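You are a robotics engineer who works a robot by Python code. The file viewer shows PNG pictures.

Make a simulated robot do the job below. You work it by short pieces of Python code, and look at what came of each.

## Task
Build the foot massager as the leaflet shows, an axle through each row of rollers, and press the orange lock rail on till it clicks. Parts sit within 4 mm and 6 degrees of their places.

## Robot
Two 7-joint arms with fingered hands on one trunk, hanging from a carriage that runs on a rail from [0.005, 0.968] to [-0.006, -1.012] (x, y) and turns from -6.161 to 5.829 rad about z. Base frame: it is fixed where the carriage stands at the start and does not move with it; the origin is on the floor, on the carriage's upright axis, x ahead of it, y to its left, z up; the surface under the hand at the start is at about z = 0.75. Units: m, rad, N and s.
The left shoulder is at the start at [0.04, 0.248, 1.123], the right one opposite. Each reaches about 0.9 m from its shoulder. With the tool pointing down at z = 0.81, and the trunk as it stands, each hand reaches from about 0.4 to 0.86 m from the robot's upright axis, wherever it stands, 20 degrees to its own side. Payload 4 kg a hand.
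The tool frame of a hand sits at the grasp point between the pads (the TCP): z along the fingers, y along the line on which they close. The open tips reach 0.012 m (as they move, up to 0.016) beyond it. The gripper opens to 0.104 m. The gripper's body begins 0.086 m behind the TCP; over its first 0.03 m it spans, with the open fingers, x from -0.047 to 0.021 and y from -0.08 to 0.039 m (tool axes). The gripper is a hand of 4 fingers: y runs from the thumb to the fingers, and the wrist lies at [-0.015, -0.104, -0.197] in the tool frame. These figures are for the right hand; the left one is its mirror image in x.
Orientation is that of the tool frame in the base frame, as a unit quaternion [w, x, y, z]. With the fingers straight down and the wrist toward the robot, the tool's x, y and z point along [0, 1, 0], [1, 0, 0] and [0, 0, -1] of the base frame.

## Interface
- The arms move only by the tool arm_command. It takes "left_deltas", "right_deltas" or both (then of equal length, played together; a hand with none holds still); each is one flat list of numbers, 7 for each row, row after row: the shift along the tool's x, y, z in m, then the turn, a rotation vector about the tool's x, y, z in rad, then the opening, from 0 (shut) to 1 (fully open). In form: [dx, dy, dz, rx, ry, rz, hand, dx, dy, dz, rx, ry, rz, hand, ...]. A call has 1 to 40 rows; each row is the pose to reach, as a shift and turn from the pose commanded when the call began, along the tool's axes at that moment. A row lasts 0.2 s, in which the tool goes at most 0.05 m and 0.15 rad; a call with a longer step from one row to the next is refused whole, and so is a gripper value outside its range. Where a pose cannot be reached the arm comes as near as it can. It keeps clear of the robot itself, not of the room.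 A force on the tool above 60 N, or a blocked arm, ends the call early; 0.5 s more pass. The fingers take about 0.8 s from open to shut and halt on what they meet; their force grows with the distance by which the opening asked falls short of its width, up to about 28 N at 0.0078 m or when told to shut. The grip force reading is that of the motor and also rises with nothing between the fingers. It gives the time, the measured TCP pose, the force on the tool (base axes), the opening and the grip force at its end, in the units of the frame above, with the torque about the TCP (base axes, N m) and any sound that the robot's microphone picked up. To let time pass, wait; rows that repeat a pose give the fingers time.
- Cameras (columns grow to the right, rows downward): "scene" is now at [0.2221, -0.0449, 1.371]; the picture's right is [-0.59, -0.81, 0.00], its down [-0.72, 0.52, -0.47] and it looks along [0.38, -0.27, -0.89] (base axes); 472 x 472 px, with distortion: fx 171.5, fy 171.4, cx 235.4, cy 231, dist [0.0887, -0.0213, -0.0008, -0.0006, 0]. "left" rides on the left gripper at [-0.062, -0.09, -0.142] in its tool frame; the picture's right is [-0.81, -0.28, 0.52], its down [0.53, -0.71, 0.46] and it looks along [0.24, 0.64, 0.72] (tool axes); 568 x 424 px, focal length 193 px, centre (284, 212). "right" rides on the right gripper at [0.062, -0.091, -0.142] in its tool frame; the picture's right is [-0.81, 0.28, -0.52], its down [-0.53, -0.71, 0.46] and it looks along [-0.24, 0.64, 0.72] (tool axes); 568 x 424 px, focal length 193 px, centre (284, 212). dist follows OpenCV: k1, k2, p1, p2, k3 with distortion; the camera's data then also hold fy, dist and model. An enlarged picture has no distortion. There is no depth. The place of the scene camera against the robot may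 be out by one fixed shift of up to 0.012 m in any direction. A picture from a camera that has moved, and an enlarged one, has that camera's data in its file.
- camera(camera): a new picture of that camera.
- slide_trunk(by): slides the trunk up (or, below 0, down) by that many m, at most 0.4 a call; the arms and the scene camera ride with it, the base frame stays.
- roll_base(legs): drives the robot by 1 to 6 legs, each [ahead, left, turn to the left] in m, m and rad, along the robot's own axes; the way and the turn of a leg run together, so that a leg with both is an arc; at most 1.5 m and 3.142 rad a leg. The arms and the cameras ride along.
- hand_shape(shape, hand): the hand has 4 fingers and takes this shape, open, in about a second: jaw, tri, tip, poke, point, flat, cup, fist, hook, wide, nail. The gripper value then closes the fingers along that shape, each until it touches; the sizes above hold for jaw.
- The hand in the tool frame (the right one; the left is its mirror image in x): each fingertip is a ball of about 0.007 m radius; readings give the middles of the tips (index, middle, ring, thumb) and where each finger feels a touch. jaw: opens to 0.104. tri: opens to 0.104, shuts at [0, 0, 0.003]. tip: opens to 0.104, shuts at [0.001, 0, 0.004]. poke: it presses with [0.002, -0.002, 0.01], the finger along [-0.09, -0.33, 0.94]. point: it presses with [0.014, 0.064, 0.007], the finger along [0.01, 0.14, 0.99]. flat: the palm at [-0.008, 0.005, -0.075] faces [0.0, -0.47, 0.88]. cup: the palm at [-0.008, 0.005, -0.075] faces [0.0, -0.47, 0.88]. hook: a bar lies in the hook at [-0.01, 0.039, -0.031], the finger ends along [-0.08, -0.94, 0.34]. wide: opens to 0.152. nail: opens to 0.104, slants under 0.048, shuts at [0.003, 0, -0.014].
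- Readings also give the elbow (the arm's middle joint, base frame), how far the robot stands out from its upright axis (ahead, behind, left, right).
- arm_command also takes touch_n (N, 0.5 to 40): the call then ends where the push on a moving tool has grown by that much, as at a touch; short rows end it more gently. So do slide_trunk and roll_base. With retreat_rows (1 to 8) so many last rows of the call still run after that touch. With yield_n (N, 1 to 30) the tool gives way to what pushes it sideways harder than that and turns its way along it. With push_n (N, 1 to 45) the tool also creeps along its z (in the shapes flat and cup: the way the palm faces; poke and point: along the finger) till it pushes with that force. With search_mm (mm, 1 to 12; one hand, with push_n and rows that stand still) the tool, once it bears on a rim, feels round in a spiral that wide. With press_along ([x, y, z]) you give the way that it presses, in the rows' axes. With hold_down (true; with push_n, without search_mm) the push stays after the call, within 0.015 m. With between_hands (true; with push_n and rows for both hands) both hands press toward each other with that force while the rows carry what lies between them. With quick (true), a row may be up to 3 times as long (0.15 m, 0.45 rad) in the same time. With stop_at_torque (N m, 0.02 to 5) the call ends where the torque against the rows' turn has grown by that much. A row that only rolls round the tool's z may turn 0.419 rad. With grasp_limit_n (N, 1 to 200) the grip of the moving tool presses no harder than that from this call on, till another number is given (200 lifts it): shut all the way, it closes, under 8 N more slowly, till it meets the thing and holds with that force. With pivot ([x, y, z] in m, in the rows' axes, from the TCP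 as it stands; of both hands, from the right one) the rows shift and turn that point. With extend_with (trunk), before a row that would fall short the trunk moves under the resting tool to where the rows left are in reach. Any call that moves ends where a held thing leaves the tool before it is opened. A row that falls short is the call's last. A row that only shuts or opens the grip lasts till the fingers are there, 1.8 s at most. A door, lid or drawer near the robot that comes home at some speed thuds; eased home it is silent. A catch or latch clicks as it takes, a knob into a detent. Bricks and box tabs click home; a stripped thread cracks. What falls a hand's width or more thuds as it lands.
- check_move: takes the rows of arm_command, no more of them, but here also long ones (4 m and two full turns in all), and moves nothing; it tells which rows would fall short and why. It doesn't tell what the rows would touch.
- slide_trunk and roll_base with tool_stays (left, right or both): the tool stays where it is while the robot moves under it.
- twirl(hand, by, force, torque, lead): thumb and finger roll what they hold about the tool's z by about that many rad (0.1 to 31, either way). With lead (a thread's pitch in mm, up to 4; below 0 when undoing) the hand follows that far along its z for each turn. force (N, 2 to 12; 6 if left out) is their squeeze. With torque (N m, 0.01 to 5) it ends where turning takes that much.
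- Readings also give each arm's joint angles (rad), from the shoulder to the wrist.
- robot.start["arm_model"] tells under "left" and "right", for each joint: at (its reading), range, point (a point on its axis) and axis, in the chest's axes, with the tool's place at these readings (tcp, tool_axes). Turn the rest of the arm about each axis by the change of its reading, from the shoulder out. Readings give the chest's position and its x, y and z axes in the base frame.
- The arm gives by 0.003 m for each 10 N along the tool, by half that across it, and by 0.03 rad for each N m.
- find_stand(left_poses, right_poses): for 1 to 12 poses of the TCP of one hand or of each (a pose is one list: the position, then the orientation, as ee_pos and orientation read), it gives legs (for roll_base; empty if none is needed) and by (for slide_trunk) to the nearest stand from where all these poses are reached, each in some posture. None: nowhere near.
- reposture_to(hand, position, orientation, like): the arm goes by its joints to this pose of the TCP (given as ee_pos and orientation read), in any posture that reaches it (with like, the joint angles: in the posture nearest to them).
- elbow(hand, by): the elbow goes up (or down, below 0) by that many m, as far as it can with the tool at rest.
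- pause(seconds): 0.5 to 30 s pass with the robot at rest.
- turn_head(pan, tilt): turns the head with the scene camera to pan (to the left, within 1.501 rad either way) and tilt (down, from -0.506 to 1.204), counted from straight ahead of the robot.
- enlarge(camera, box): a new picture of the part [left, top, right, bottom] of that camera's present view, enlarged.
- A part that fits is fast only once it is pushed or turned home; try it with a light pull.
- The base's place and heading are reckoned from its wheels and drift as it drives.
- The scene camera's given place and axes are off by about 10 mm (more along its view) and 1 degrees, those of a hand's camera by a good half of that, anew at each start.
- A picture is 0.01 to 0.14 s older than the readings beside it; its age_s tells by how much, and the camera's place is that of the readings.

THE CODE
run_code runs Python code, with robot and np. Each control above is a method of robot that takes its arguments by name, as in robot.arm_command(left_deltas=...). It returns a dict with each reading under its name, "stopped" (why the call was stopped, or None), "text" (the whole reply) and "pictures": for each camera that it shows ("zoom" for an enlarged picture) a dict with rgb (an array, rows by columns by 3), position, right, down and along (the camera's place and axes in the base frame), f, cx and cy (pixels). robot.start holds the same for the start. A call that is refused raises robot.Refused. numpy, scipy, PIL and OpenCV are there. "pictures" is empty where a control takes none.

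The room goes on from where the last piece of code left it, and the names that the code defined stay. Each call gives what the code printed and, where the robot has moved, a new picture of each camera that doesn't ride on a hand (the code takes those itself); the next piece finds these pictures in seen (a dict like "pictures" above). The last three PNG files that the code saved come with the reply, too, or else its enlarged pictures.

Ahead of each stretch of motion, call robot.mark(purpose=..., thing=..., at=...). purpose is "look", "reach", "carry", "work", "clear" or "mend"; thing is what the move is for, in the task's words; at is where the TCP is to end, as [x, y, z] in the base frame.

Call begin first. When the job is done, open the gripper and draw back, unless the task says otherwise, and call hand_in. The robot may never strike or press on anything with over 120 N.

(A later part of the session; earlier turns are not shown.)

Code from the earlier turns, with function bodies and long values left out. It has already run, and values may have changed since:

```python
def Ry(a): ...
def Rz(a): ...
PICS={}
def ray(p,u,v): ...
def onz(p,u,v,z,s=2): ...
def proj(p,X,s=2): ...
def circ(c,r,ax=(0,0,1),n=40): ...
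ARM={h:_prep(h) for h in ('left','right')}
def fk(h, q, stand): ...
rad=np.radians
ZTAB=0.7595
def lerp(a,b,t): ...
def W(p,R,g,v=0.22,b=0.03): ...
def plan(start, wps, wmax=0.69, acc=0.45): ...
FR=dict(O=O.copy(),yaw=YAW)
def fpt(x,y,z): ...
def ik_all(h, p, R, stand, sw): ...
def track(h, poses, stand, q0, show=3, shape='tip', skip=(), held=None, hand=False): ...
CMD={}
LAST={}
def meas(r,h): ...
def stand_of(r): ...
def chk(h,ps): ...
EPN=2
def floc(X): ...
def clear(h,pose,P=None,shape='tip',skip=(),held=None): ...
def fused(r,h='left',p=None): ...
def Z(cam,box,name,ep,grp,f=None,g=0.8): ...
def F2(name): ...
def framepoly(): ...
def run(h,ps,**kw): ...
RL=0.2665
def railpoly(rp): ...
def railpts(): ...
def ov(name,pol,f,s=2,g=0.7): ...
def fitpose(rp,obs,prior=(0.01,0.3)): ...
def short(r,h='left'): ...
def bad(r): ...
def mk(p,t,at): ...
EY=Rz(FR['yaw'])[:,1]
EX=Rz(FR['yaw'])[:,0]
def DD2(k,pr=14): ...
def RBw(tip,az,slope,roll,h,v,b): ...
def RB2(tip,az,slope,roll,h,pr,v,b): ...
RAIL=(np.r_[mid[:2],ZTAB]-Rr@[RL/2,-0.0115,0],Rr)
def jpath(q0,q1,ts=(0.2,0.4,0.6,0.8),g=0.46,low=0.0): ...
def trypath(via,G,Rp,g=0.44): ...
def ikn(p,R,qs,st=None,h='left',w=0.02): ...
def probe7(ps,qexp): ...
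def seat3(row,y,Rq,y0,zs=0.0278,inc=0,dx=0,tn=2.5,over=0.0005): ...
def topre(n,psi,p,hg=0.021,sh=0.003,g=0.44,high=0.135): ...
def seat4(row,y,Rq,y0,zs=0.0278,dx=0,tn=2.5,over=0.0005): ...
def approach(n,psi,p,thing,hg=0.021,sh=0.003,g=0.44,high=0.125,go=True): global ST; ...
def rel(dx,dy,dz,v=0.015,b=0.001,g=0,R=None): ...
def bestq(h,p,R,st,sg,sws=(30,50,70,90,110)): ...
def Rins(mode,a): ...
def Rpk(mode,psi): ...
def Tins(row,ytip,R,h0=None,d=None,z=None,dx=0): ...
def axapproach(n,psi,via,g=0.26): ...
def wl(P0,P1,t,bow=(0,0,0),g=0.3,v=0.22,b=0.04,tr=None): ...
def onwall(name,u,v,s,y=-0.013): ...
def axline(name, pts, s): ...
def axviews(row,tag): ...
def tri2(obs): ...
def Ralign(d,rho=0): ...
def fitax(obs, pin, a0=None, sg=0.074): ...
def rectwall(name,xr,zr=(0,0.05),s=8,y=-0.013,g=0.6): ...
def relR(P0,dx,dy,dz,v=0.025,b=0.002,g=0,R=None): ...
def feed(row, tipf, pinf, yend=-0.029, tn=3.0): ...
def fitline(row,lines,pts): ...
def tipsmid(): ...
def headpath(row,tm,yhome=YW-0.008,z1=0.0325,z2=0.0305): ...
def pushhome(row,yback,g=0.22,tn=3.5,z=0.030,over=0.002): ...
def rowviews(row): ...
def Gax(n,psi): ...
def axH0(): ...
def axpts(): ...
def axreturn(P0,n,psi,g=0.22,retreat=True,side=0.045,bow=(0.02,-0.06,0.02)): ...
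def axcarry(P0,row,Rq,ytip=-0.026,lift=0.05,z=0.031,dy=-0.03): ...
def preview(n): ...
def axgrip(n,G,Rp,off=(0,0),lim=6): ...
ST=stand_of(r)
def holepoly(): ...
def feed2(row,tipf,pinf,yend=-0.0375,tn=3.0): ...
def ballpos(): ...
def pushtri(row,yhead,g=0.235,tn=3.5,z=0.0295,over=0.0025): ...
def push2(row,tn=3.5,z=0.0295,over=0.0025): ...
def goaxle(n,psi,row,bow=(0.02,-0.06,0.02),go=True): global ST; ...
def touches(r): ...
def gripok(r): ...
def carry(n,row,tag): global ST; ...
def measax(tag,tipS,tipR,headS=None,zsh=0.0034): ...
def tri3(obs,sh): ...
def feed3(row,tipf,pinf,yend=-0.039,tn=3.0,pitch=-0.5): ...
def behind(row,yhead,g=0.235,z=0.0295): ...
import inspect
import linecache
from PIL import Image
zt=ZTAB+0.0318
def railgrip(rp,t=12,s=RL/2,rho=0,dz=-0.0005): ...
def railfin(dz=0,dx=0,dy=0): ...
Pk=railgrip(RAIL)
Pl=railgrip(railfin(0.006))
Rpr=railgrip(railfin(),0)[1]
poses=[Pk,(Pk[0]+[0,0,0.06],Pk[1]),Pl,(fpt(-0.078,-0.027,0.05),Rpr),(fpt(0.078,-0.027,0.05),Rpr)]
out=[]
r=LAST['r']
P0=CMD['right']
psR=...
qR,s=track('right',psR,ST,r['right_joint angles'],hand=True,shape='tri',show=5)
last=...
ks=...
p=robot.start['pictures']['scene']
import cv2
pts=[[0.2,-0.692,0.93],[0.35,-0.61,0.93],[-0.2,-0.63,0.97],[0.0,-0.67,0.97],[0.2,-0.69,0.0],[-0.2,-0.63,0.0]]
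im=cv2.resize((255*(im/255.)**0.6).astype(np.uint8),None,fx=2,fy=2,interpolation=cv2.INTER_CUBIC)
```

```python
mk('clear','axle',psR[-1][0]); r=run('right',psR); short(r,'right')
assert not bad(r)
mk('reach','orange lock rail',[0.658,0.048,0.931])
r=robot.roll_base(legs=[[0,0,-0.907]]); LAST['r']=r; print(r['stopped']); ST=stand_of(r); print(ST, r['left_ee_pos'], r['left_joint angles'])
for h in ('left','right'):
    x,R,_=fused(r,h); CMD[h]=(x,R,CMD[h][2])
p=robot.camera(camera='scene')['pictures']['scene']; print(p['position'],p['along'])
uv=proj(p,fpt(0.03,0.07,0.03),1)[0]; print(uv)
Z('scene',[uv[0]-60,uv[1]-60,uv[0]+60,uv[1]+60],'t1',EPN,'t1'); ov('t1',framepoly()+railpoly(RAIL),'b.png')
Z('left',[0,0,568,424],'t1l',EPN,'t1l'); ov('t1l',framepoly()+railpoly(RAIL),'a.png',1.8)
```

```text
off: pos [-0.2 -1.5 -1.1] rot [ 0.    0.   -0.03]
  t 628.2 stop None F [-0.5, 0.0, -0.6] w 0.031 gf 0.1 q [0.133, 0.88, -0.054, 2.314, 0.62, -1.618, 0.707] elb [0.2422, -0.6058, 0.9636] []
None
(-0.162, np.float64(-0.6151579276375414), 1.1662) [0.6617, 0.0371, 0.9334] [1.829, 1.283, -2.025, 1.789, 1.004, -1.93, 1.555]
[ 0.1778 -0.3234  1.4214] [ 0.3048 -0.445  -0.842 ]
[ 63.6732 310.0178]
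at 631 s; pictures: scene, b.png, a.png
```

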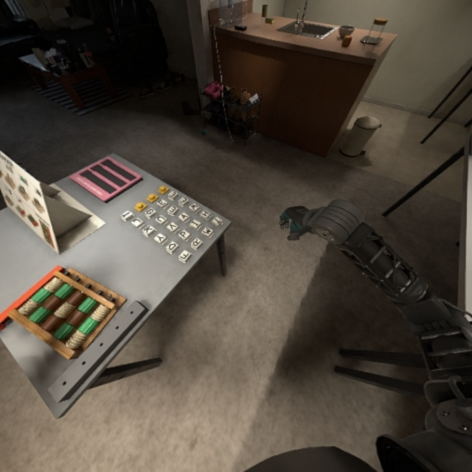

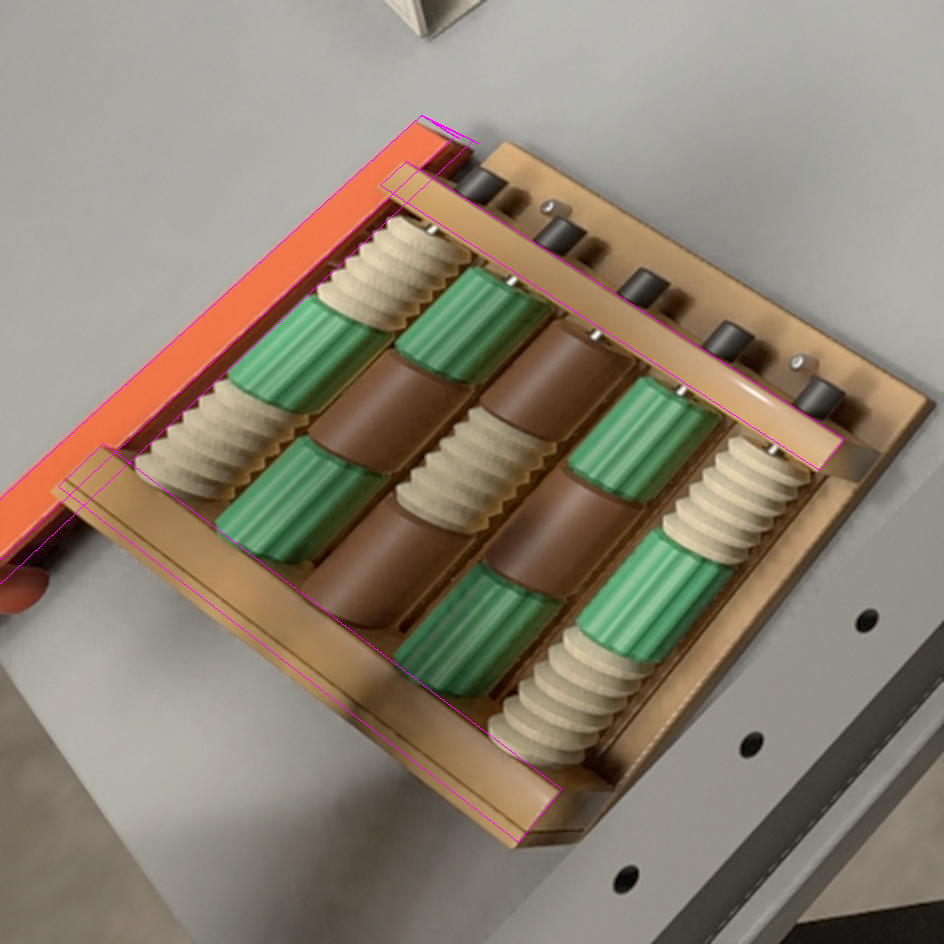

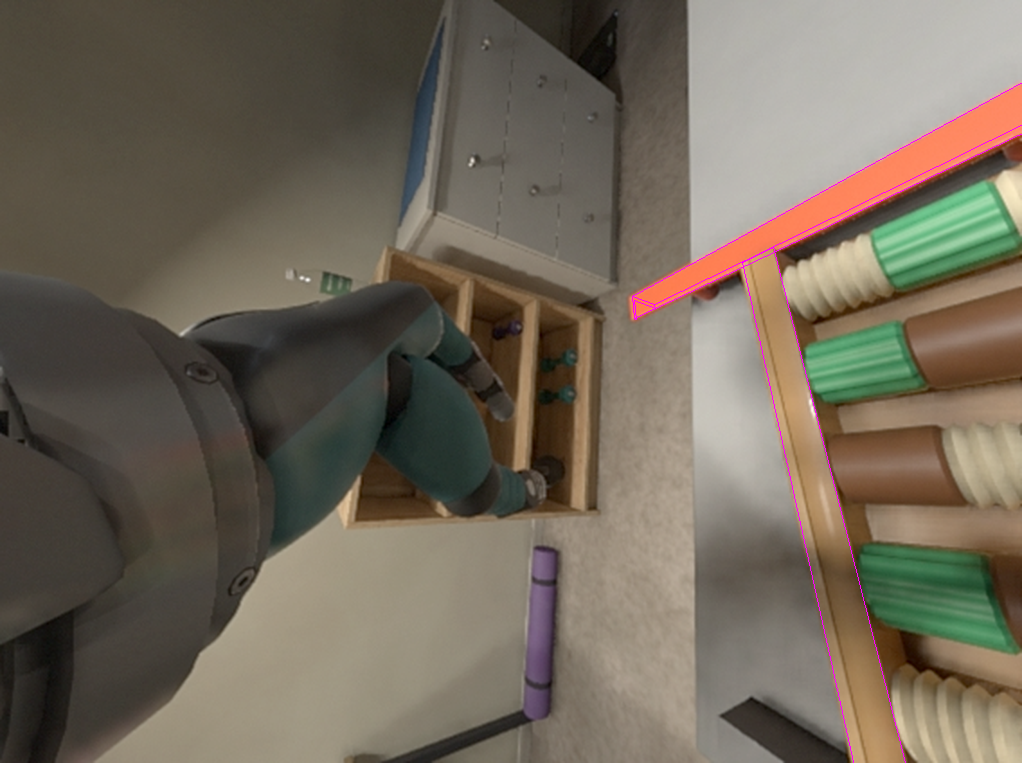

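```python
mk('look','orange lock rail',r['left_ee_pos'])
r=robot.turn_head(pan=0.80,tilt=1.0); LAST['r']=r
p=robot.camera(camera='scene')['pictures']['scene']; print(p['position'],p['along'])
uv=proj(p,fpt(0.06,0.10,0.03),1)[0]; print(uv)
Z('scene',[uv[0]-42,uv[1]-42,uv[0]+42,uv[1]+42],'t2',EPN,'t2'); ov('t2',framepoly()+railpoly(RAIL),'b.png')
Z('left',[330,30,568,200],'t2l',EPN,'t2l'); ov('t2l',framepoly()+railpoly(RAIL),'a.png',1.8)
```

```text
[ 0.2129 -0.2387  1.4214] [ 0.5305  0.0986 -0.842 ]
[218.4861 209.5139]
at 633 s; pictures: scene, b.png, a.png
```

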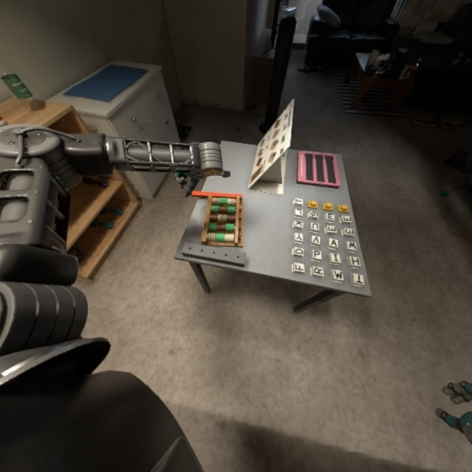

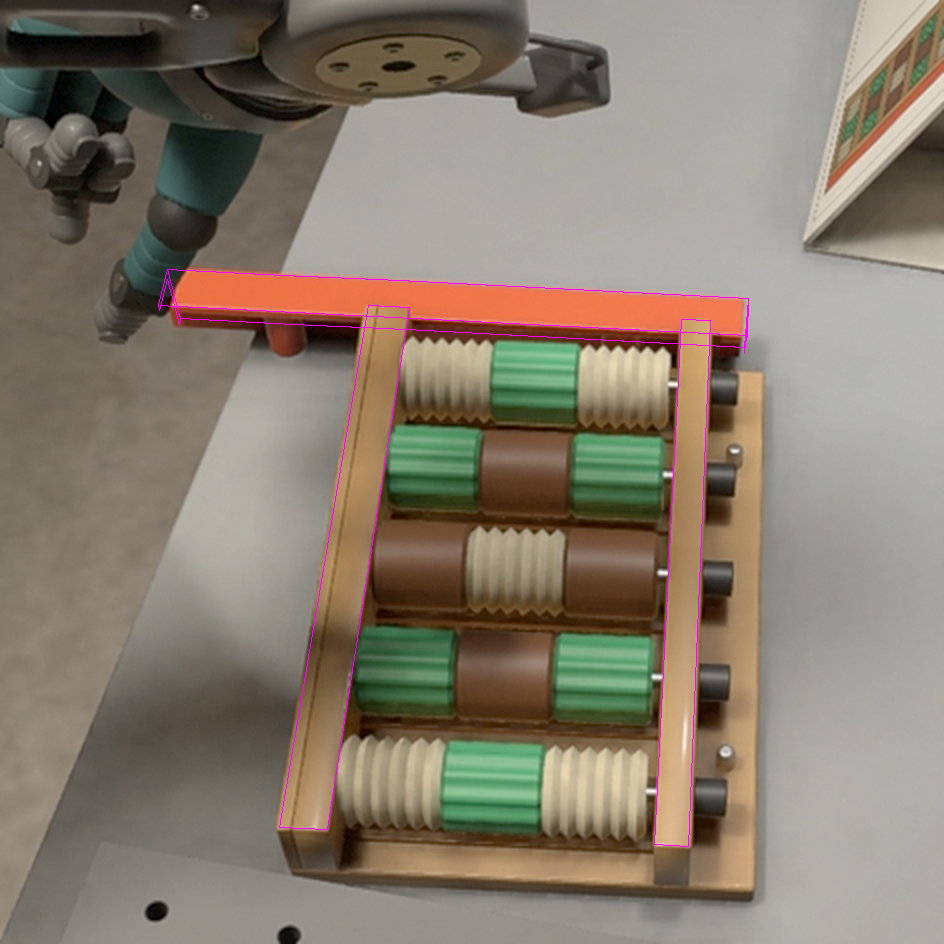

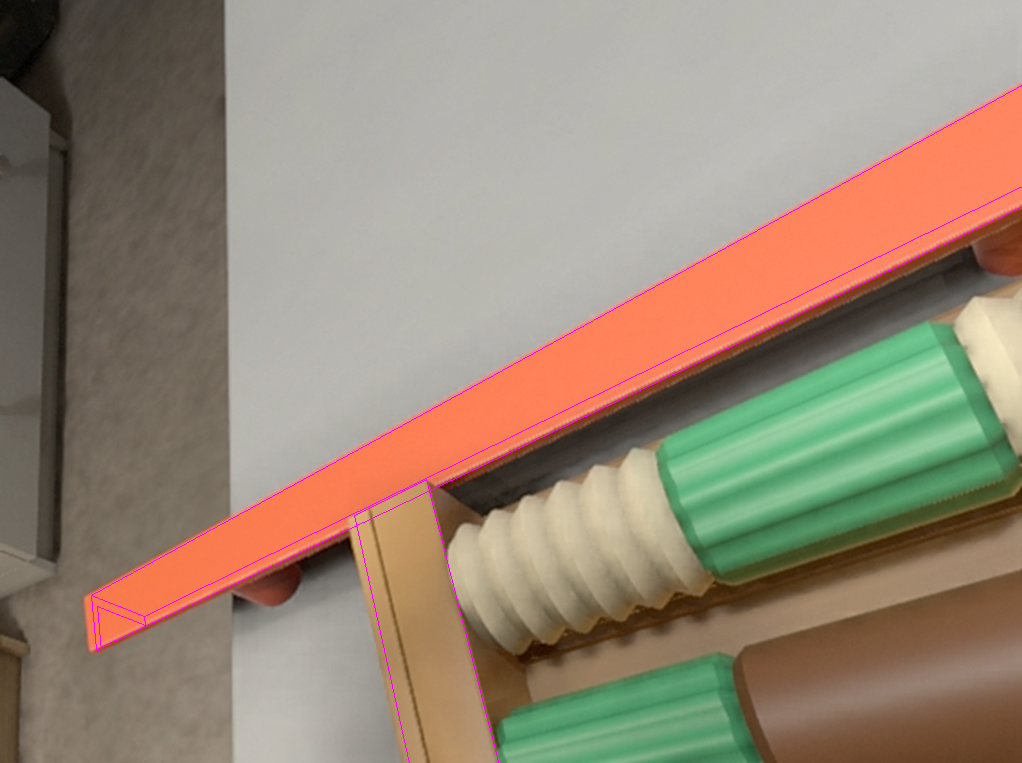

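```python
p=F2('t2l'); print('cam',floc(p['position']))
def rayf(name,u,v,s):
    o,d=ray(F2(name),u/s,v/s); return floc(o),Rz(FR['yaw']).T@d
def xz(name,u,v,s,z):
    o,d=rayf(name,u,v,s); return o+d*(z-o[2])/d[2]
def sil(name,u,v,s,c=(0.104,0.030)):
    o,d=rayf(name,u,v,s); d2=d[[0,2]]/np.linalg.norm(d[[0,2]]); w=np.array(c)-o[[0,2]]; return w[0]*d2[1]-w[1]*d2[0]
for uv in [(640,449),(600,466),(563,481),(800,373),(900,329),(690,596),(520,654),(860,533)]: print(uv,round(sil('t2l',*uv,1.8),4))
a=np.array(Image.open('a.png')); 
def strip(name,x0,x1,y0,y1,z,res=0.0001,f='c.png'):
    xs=np.arange(x1,x0,-res); ys=np.arange(y1,y0,-res); Xg,Yg=np.meshgrid(xs,ys,indexing='ij'); P=fpt(0,0,z)+Xg.reshape(-1,1)*EX+Yg.reshape(-1,1)*EY
    p=F2(name); uv=proj(p,P,1).astype(np.float32); im=cv2.remap(p['rgb'],uv[:,0].reshape(Xg.shape),uv[:,1].reshape(Xg.shape),cv2.INTER_CUBIC); return im,xs,ys
im,xs,ys=strip('t2l',0.115,0.17,0.04,0.15,0.0318)
for i,x in enumerate(xs):
    if abs(x/0.005-round(x/0.005))<0.01: im[i,::6]=(0,0,255); cv2.putText(im,'%.3f'%x,(2,i-2),0,0.45,(0,0,255),1)
Image.fromarray(im).save('c.png')
```

```text
cam [-0.0084  0.0473  0.2765]
(640, 449) 0.0161
(600, 466) 0.0162
(563, 481) 0.0165
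(800, 373) 0.0171
(900, 329) 0.017
(690, 596) -0.0183
(520, 654) -0.0192
(860, 533) -0.0168
at 633 s; pictures: c.png
```

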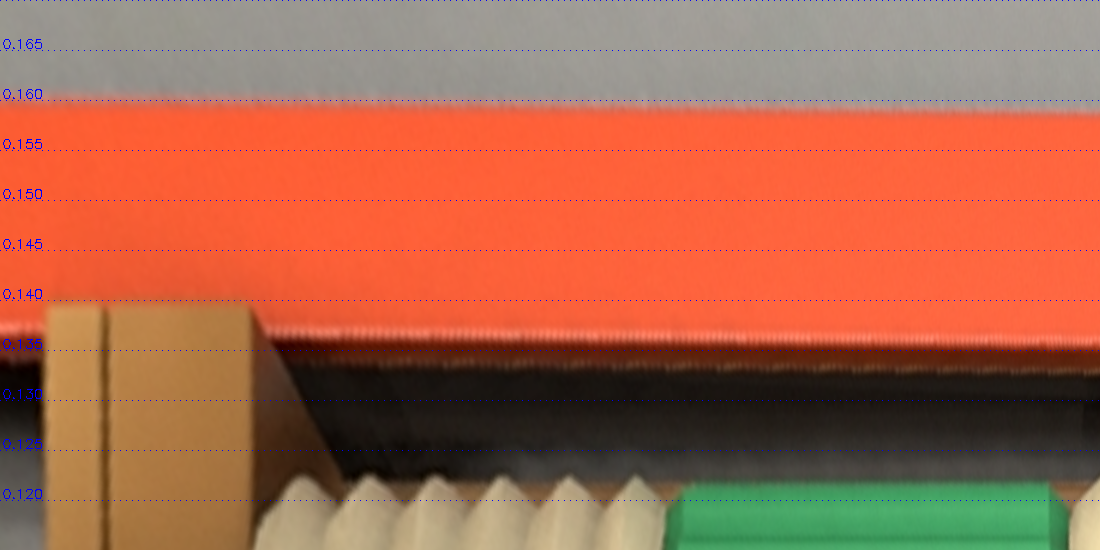

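```python
for n,uv in dict(FL=(744,298),FR=(741,336)).items(): print(n,floc(onz(F2('t2'),*uv,zt,2)))
for n,uv in dict(NL=(85,598),NR=(89,651)).items(): print(n,floc(onz(F2('t2l'),*uv,zt,1.8)))
RW=0.0237
RAIL=(fpt(0.1613,0.2395,0),Rz(FR['yaw']-np.pi/2-0.014))
def railpoly(rp):
    T=lambda L: np.array([rp[0]+rp[1]@np.array(v) for v in L]); pol=[]
    pr_=[(0,0),(0,0.0318),(-RW,0.0318),(-RW,0.028),(-0.004,0.028),(-0.004,0),(0,0)]
    for s in (0,RL): pol.append(T([(s,y,z) for y,z in pr_]))
    for y,z in [(0,0),(0,0.0318),(-RW,0.0318)]: pol.append(T([(s,y,z) for s in np.linspace(0,RL,6)]))
    for s in (0.0555,0.211): pol.append(T([(s+0.008*np.cos(a),-0.012+0.008*np.sin(a),0) for a in np.linspace(0,2*np.pi,25)]))
    return pol
def railgrip(rp,t=12,s=RL/2,dz=-0.0007):
    c,s_=np.cos(rad(t)),np.sin(rad(t)); y=np.array([0,c,-s_]); z=np.array([0,-s_,-c]); R=np.c_[np.cross(y,z),y,z]
    th=np.array([s,-RW-0.0067*c,0.0318+0.0067*s_+dz]); L=(0.0067-th[1])/c
    return rp[0]+rp[1]@(th-R@np.array([0,-L/2,0.0025])),rp[1]@R,L
G,Rg,L=railgrip(RAIL); print(floc(G),L)
Pl=railgrip(railfin(0.006))
P0=(CMD['left'][0],CMD['left'][1],1.0); pre=G+[0,0,0.035]+Rg[:,1]*0.0012
psA=plan(P0,[W(pre+[-0.025,0.01,0.05],lerp(P0,(G,Rg,0),0.9)[1],0.3,0.22,0.04),W(pre,Rg,0.28,0.12)])
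psB=plan(psA[-1],[W(G,Rg,0.28,0.05)])
up=G+[0,0,0.055]; Hv=Pl[0]+[0,0,0.025]
psC=plan((G,Rg,0),[W(up,Rg,0,0.1,0.012),W(Hv+[0.0,0,0.03],Pl[1],0,0.2,0.02),W(Hv,Pl[1],0,0.08)])
print(len(psA),len(psB),len(psC),chk('left',psA+psB[-1:]+psC)[:300])
q,s=track('left',psA,ST,r['left_joint angles'],hand=True,shape='tri',show=6); print(np.round(q,2),s)
q,s=track('left',psB,ST,q,hand=True,shape='tri',show=8); print(np.round(q,2),s)
held=((RAIL[0]+railpts()@RAIL[1].T-G)@Rg,0.002)
q,s=track('left',psC[3:],ST,q,hand=True,shape='tri',show=8,held=held,skip=['rail']); print(np.round(q,2),s)
```

```text
FL [ 0.1577 -0.0276  0.0318]
FR [ 0.1342 -0.0268  0.0318]
NL [0.1604 0.2397 0.0318]
NR [0.1377 0.2406 0.0318]
[0.1482 0.1064 0.031 ] 0.037779154083896885
8 4 17 every row is in reach
left fingertips at the last pose, as now bent (base frame): [[0.684, -0.218, 0.815], [0.689, -0.2, 0.871], [0.706, -0.196, 0.879], [0.677, -0.169, 0.826]]
[ 1.38  1.14 -1.68  1.22  1.22 -1.01  0.98] n=8 bad [] marg [1.1 1.3 0.5 0.7 1.6 0.1 1.5] sw 79..79 | tipF/rail 22@7 tipT/5L 23@7 tipT/wallL 24@7 tipT/rail 30@7 thumb/5L 32@7 tipT/5M 33@7
[ 1.27  1.11 -1.61  1.17  1.18 -0.96  0.99] n=4 bad [] marg [1.6 1.4 0.9 1.1 1.7 1.  2. ] sw 79..79 | tipT/5L -1@3 thumb/5L 2@3 tipF/rail 3@3 tipT/rail 3@3 thumb/wallL 7@3 tipT/wallL 8@3 fing/rail 11@3 thumb/rail 11@3
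[ 1.37  1.07 -1.63  1.44  1.73 -0.93 -0.53] n=14 bad [] marg [1.5 1.4 0.9 1.  1.1 1.  2.1] sw 83..83 | held/wallR 5@13 held/5R 12@1 held/5M 13@2 held/4R 15@3 held/wallL 19@2 held/5L 19@3 held/2R 22@13 held/3R 23@5
at 633 s; pictures: scene
```

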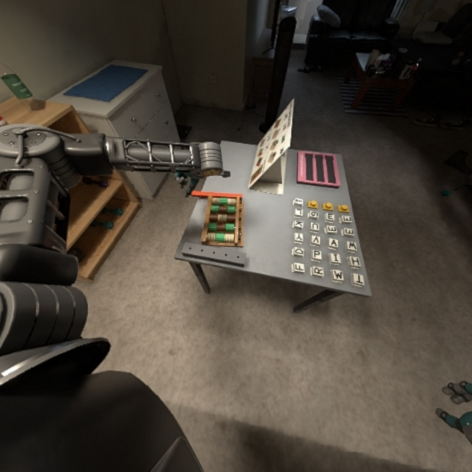

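```python
mk('reach','orange lock rail',G)
r=robot.hand_shape(shape='tri',hand='left'); LAST['r']=r; CMD['left']=(CMD['left'][0],CMD['left'][1],1.0)
r=run('left',psA); short(r,'left'); print(bad(r),r['left_fingertips']); ST=stand_of(r)
def ballsL(name,rr=0.0067):
    x,R,_=fused(LAST['r'],'left'); cam=F2(name)['position']
    if PICS[name]['cam']=='left': x=PICS[name]['p']['position']-R@np.array([-0.0625,-0.0905,-0.142])
    F=np.array(LAST['r']['left_fingertips'])[[0,1,3]]; return [circ(x+R@f,rr,(x+R@f-cam)/np.linalg.norm(x+R@f-cam)) for f in F]
Z('left',[230,110,430,290],'t3l',EPN,'t3l'); ov('t3l',framepoly()+railpoly(RAIL)+ballsL('t3l'),'a.png',1.8)
uv=proj(robot.camera(camera='scene')['pictures']['scene'],G+[0,0,0.02],1)[0]
Z('scene',[uv[0]-20,uv[1]-20,uv[0]+20,uv[1]+20],'t3',EPN,'t3'); ov('t3',framepoly()+railpoly(RAIL)+ballsL('t3'),'b.png')
```

```text
off: pos [-0.9  0.1 -1. ] rot [-0.03  0.2   0.17]
  t 635.9 stop None F [0.5, 0.7, 0.3] w 0.0285 gf 0.0 q [1.538, 1.127, -1.92, 1.222, 1.304, -0.941, 1.009] elb [0.4717, 0.1519, 1.1524] []
False [[-0.0075, 0.0199, 0.0046], [0.0086, 0.0207, 0.0027], [0.0251, -0.0068, -0.0564], [0.0, -0.0195, 0.0021]]
at 636 s; pictures: scene, a.png, b.png
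```

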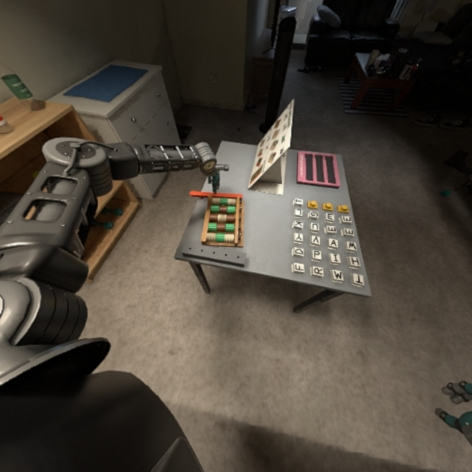

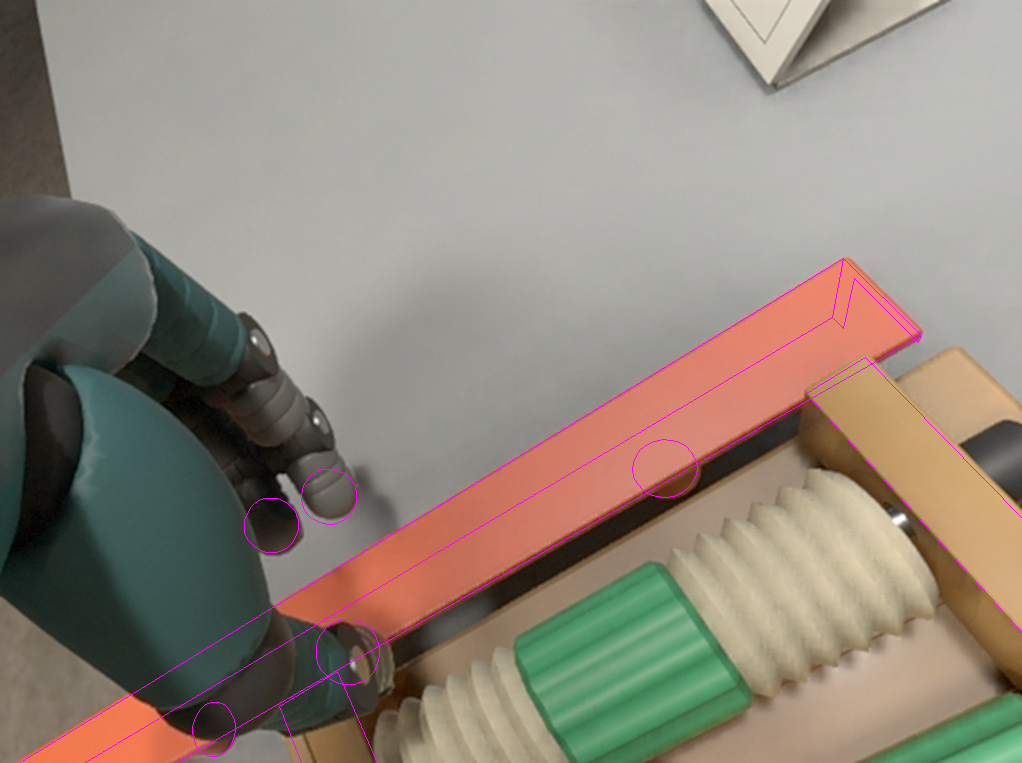

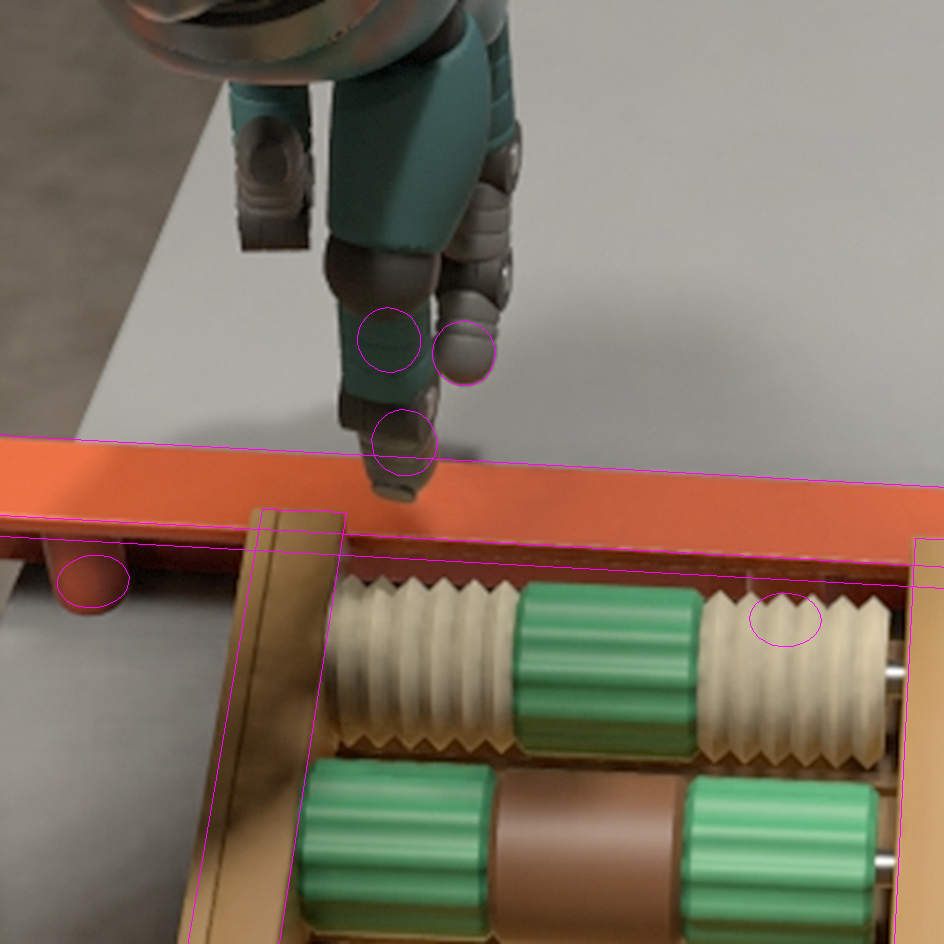

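```python
SGR=0.0865
G,Rg,L=railgrip(RAIL,t=5,s=SGR,dz=0.0002); print(floc(G),L)
x1=fused(LAST['r'],'left',robot.camera(camera='left')['pictures']['left'])[0]; d=CMD['left'][0]-x1; print(d)
ps=plan(CMD['left'],[W(G+d+[0,0,0.03],Rg,0.34,0.12,0.012),W(G+d,Rg,0.34,0.06)])
q,s=track('left',ps,ST,r['left_joint angles'],hand=True,shape='tri',show=8); print(s); c=chk('left',ps); assert c.startswith('every')
mk('reach','orange lock rail',G); r=run('left',ps); short(r,'left'); print(bad(r),r['left_fingertips'])
x1=fused(r,'left',robot.camera(camera='left')['pictures']['left'])[0]; print('left over',np.round(Rg.T@(x1-G)*1000,1))
Z('left',[250,190,370,300],'t4l',EPN,'t4l'); ov('t4l',framepoly()+railpoly(RAIL)+ballsL('t4l'),'a.png',1.8)
uv=proj(robot.camera(camera='scene')['pictures']['scene'],G+[0,0,0.005],1)[0]
Z('scene',[uv[0]-14,uv[1]-14,uv[0]+14,uv[1]+14],'t4',EPN,'t4'); ov('t4',framepoly()+railpoly(RAIL)+ballsL('t4'),'b.png')
```

```text
[0.1485 0.1532 0.0335] 0.03721612306131776
[ 0.001  -0.0005  0.0006]
n=5 bad [] marg [1.4 1.3 0.6 1.1 1.6 1.1 1.9] sw 72..72 | tipT/rail 6@4 thumb/wallL 7@4 tipF/rail 7@4 tipT/wallL 7@4 thumb/rail 14@4 fing/rail 15@4 tipT/5L 21@0 tipF/table 22@4
  off: pos [-0.5 -0.2 -1.3] rot [-0.1   0.27  0.05]
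  t 637.3 stop None F [-0.4, -0.7, -0.2] w 0.0342 gf 0.0 q [1.478, 1.244, -1.95, 1.342, 1.082, -0.801, 1.168] elb [0.4542, 0.187, 1.145] []
False [[-0.0087, 0.0242, 0.0043], [0.0083, 0.026, 0.004], [0.0249, -0.0073, -0.0556], [0.0002, -0.0261, 0.0027]]
left over [-0.4 -0.2  0.6]
at 637 s; pictures: scene, a.png, b.png
```

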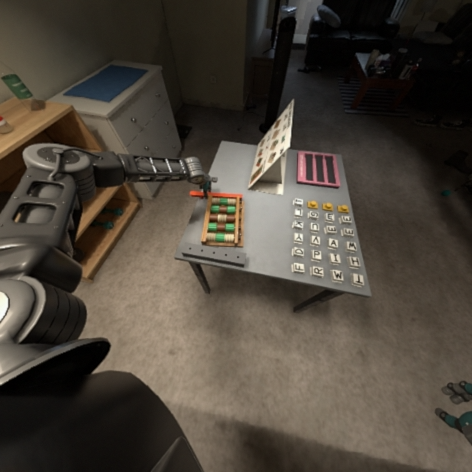

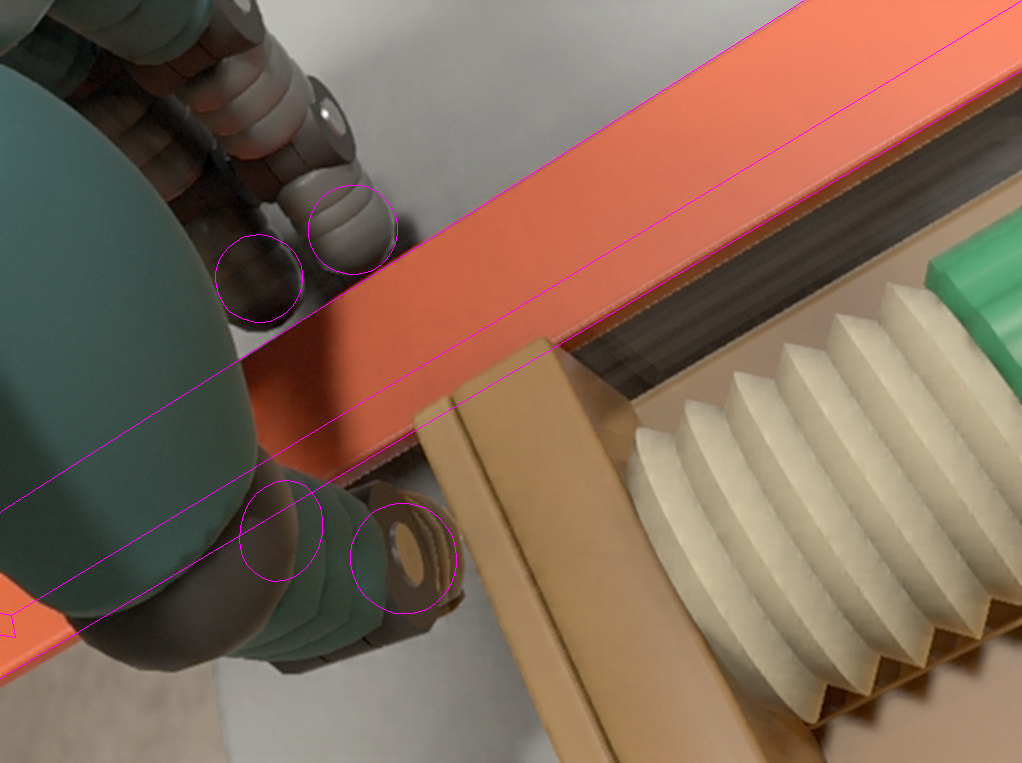

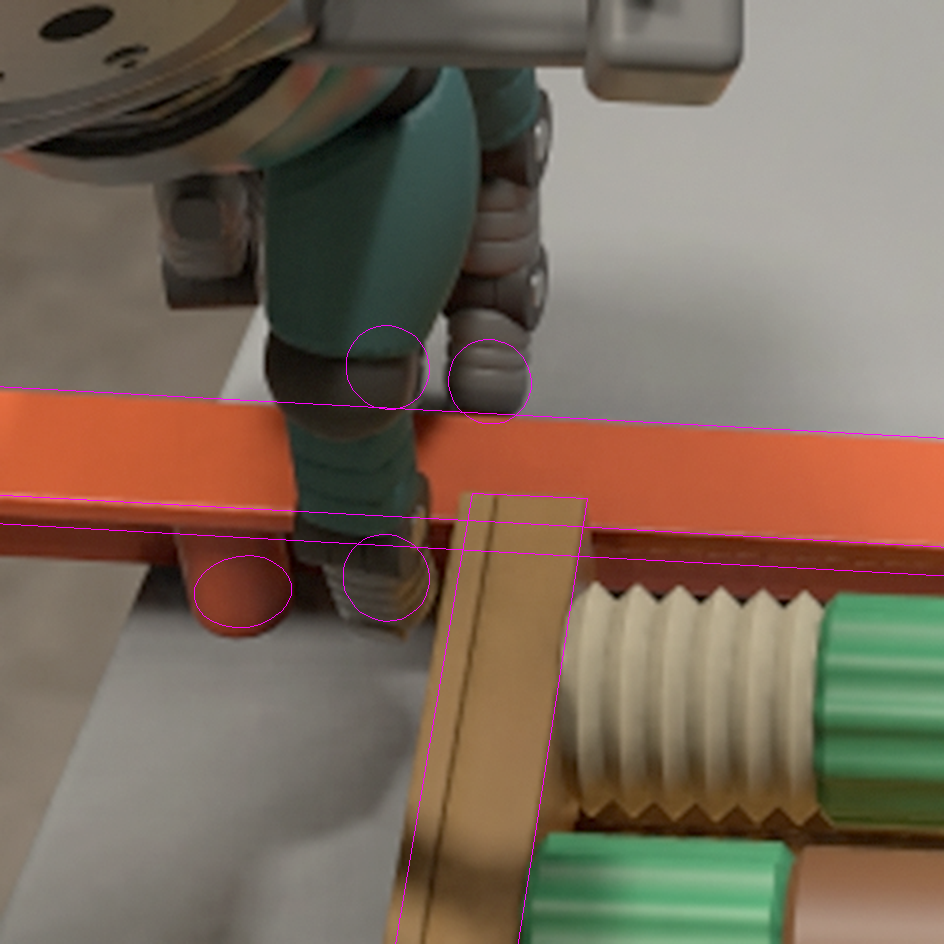

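```python
P0=CMD['left']
r=run('left',[(P0[0]+[0,0,0.0003],Rg,0.0)],grasp_limit_n=16); short(r,'left'); print(r['left_fingertips'])
Z('left',[230,110,450,300],'t5l',EPN,'t5l'); ov('t5l',framepoly()+railpoly(RAIL)+ballsL('t5l'),'a.png',1.8)
uv=proj(robot.camera(camera='scene')['pictures']['scene'],fpt(0.148,0.106,0.03),1)[0]
Z('scene',[uv[0]-29,uv[1]-29,uv[0]+29,uv[1]+29],'t5',EPN,'t5'); ov('t5',framepoly()+railpoly(RAIL)+ballsL('t5'),'b.png')
```

```text
off: pos [-0.1  0.7 -1. ] rot [-0.01  0.2   0.05]
  t 638.4 stop None F [-0.4, -0.5, 0.1] w 0.0203 gf 16.0 q [1.48, 1.246, -1.95, 1.342, 1.082, -0.803, 1.168] elb [0.4537, 0.1853, 1.1465] ['left_touch: [[-0.0093, 0.0121, 0.004], [0.0086, 0.0126, 0.0041], -, [-0.0006, -0.0121, 0.0022]]']
[[-0.0087, 0.0164, 0.0046], [0.0089, 0.0163, 0.0044], [0.026, -0.0074, -0.057], [0.0, -0.0166, 0.0042]]
at 638 s; pictures: scene, a.png, b.png
```

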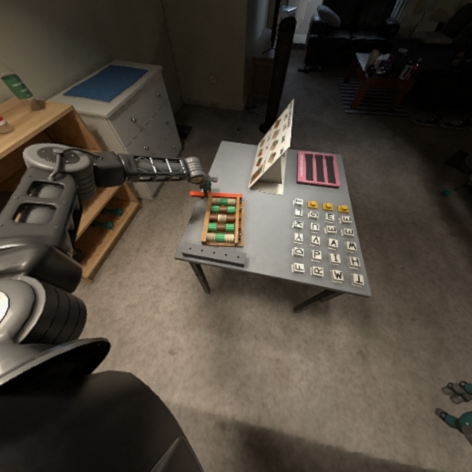

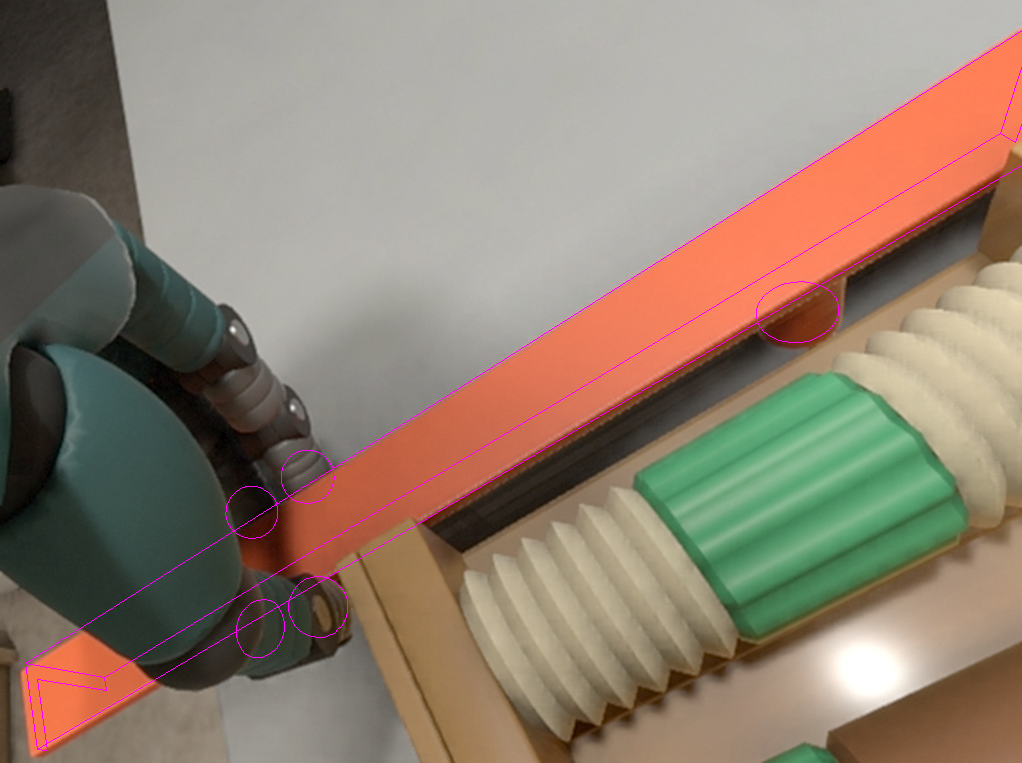

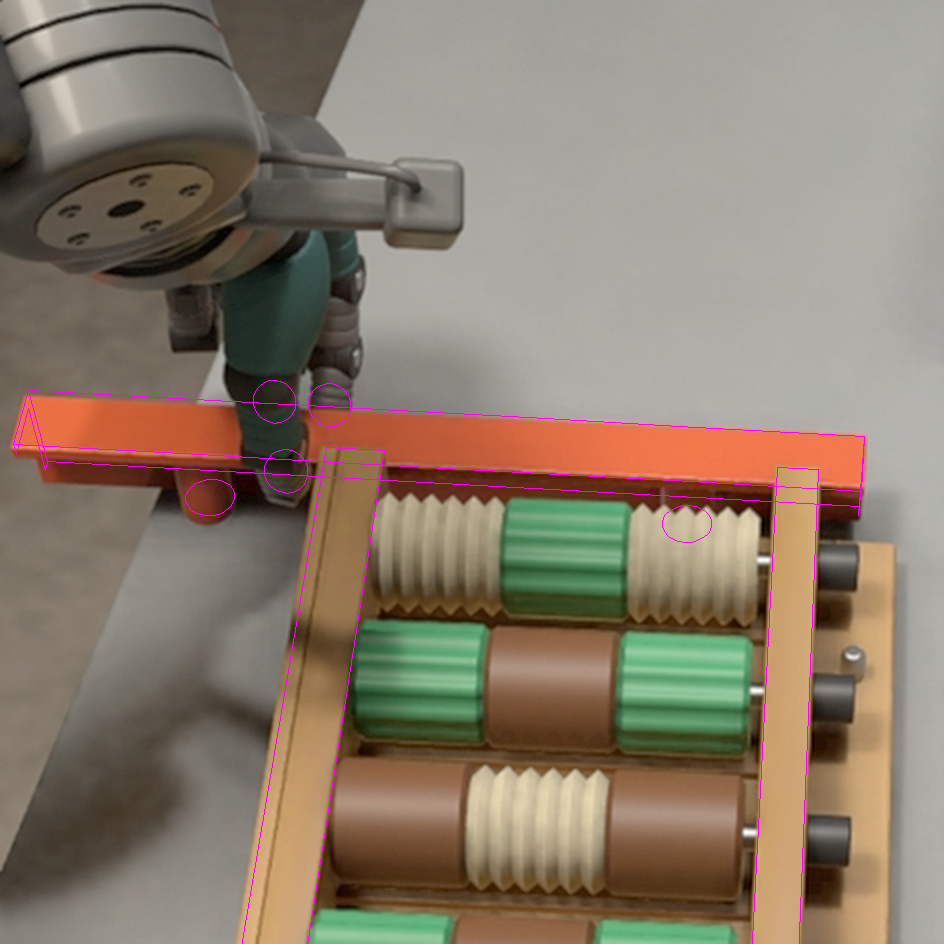

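```python
P0=CMD['left']; x0,R0_,_=fused(LAST['r'],'left',robot.camera(camera='left')['pictures']['left'])
RinH=((RAIL[0]-x0)@R0_,R0_.T@RAIL[1])
Pl=railgrip(railfin(0.006),t=5,s=SGR)
ps=plan(P0,[W(P0[0]+EX*0.004+[0,0,0.012],Rg,0,0.05,0.005),W(P0[0]+EX*0.004+[0,0,0.075],Rg,0,0.11)],acc=0.3)
mk('carry','orange lock rail, onto its dowels',Pl[0]); r=run('left',ps); short(r,'left'); print(bad(r),r['left_fingertips'])
def railnow():
    x,R,_=fused(LAST['r'],'left',robot.camera(camera='left')['pictures']['left']); return x+R@RinH[0],R@RinH[1]
def railviews(tag,sw=31):
    rp=railnow(); Z('left',[220,90,500,300],tag+'l',EPN,tag+'l'); ov(tag+'l',framepoly()+railpoly(rp),'a.png',1.8)
    uv=proj(robot.camera(camera='scene')['pictures']['scene'],rp[0]+rp[1]@[RL/2,-0.012,0.016],1)[0]
    Z('scene',[uv[0]-sw,uv[1]-sw,uv[0]+sw,uv[1]+sw],tag,EPN,tag); ov(tag,framepoly()+railpoly(rp),'b.png'); return rp
rp=railviews('t6',33)
```

```text
off: pos [-0.4  1.6 -1.5] rot [-0.01  0.2   0.05]
  t 639.8 stop None F [-1.1, 0.7, -0.6] w 0.0196 gf 15.7 q [1.63, 1.316, -1.922, 1.421, 1.129, -0.956, 1.065] elb [0.4398, 0.2025, 1.1609] ['left_touch: [[-0.0078, 0.0111, 0.0037], [0.0092, 0.0106, 0.0037], -, [-0.0006, -0.012, 0.0023]]']
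False [[-0.0078, 0.0164, 0.0041], [0.0089, 0.0163, 0.0044], [0.0246, -0.0051, -0.0653], [0.0, -0.0166, 0.0042]]
at 640 s; pictures: scene, a.png, b.png
```

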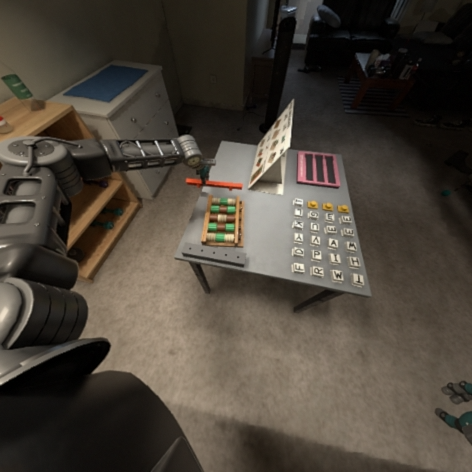

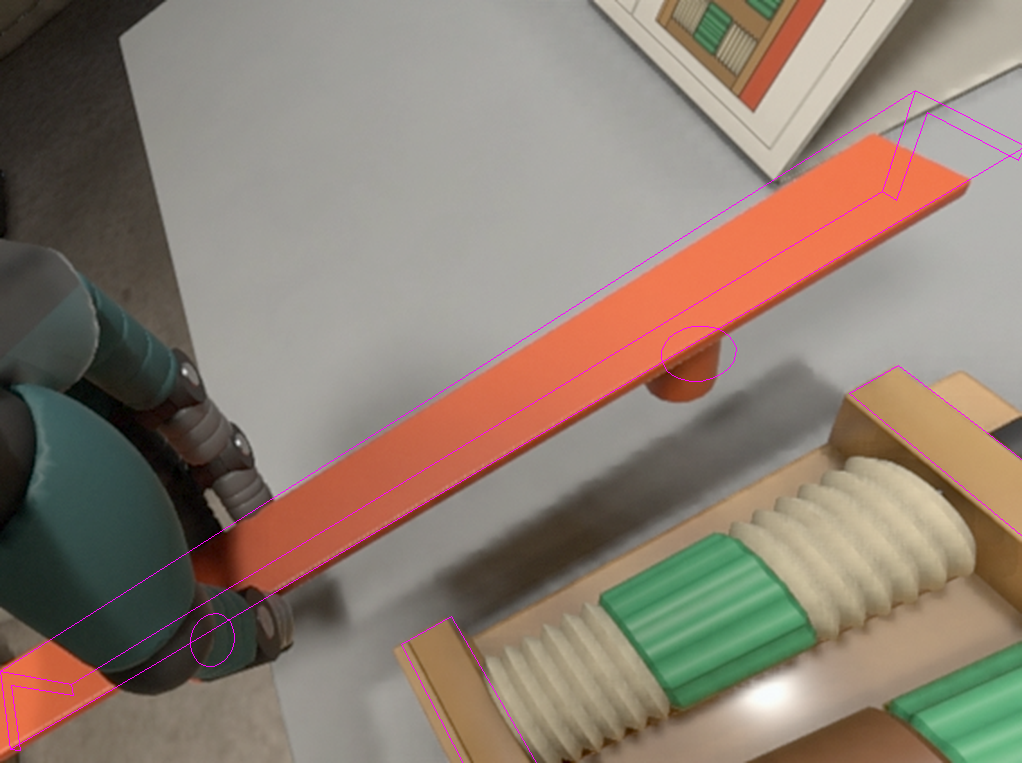

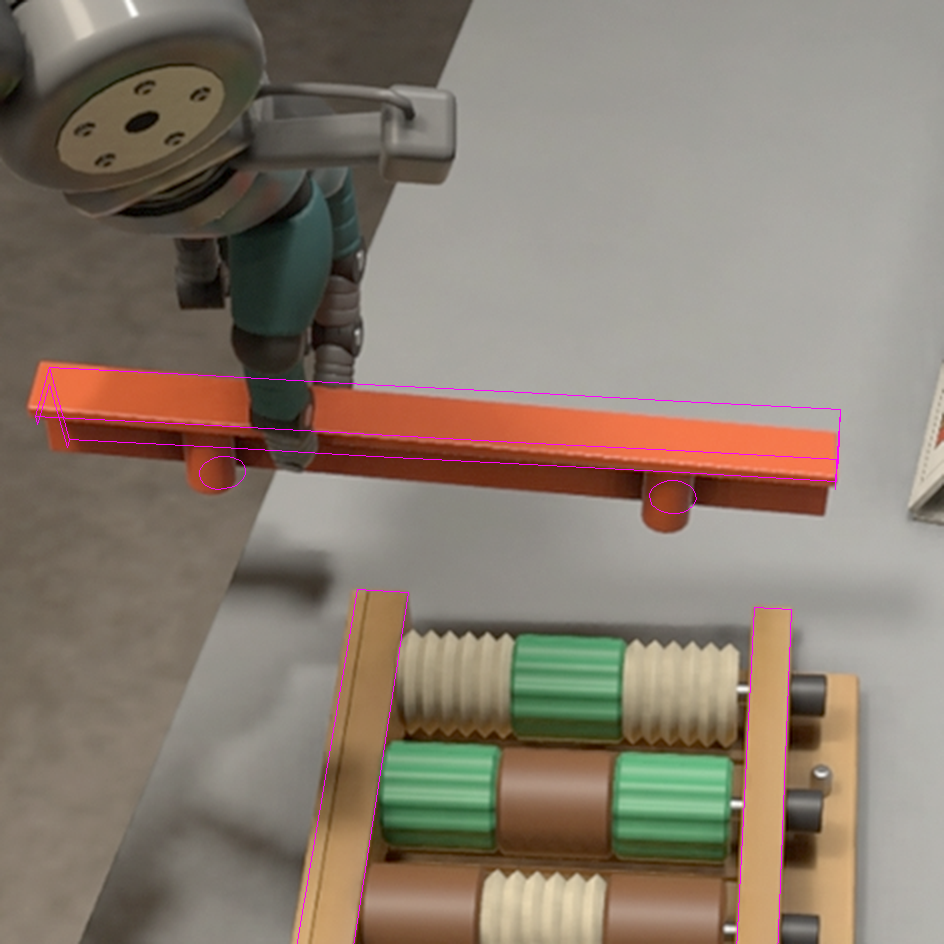

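```python
sc=robot.camera(camera='scene')['pictures']['scene']
for tag,s_,f in (('t7',0.03,'a.png'),('t8',0.237,'b.png')):
    uv=proj(sc,rp[0]+rp[1]@[s_,-0.012,0.012],1)[0]; Z('scene',[uv[0]-12,uv[1]-12,uv[0]+12,uv[1]+12],tag,EPN,tag); ov(tag,[],f)
Z('left',[385,115,500,215],'t8l',EPN,'t8l'); ov('t8l',[],'c.png',1.8)
```

```text
at 640 s; pictures: a.png, b.png, c.png
```

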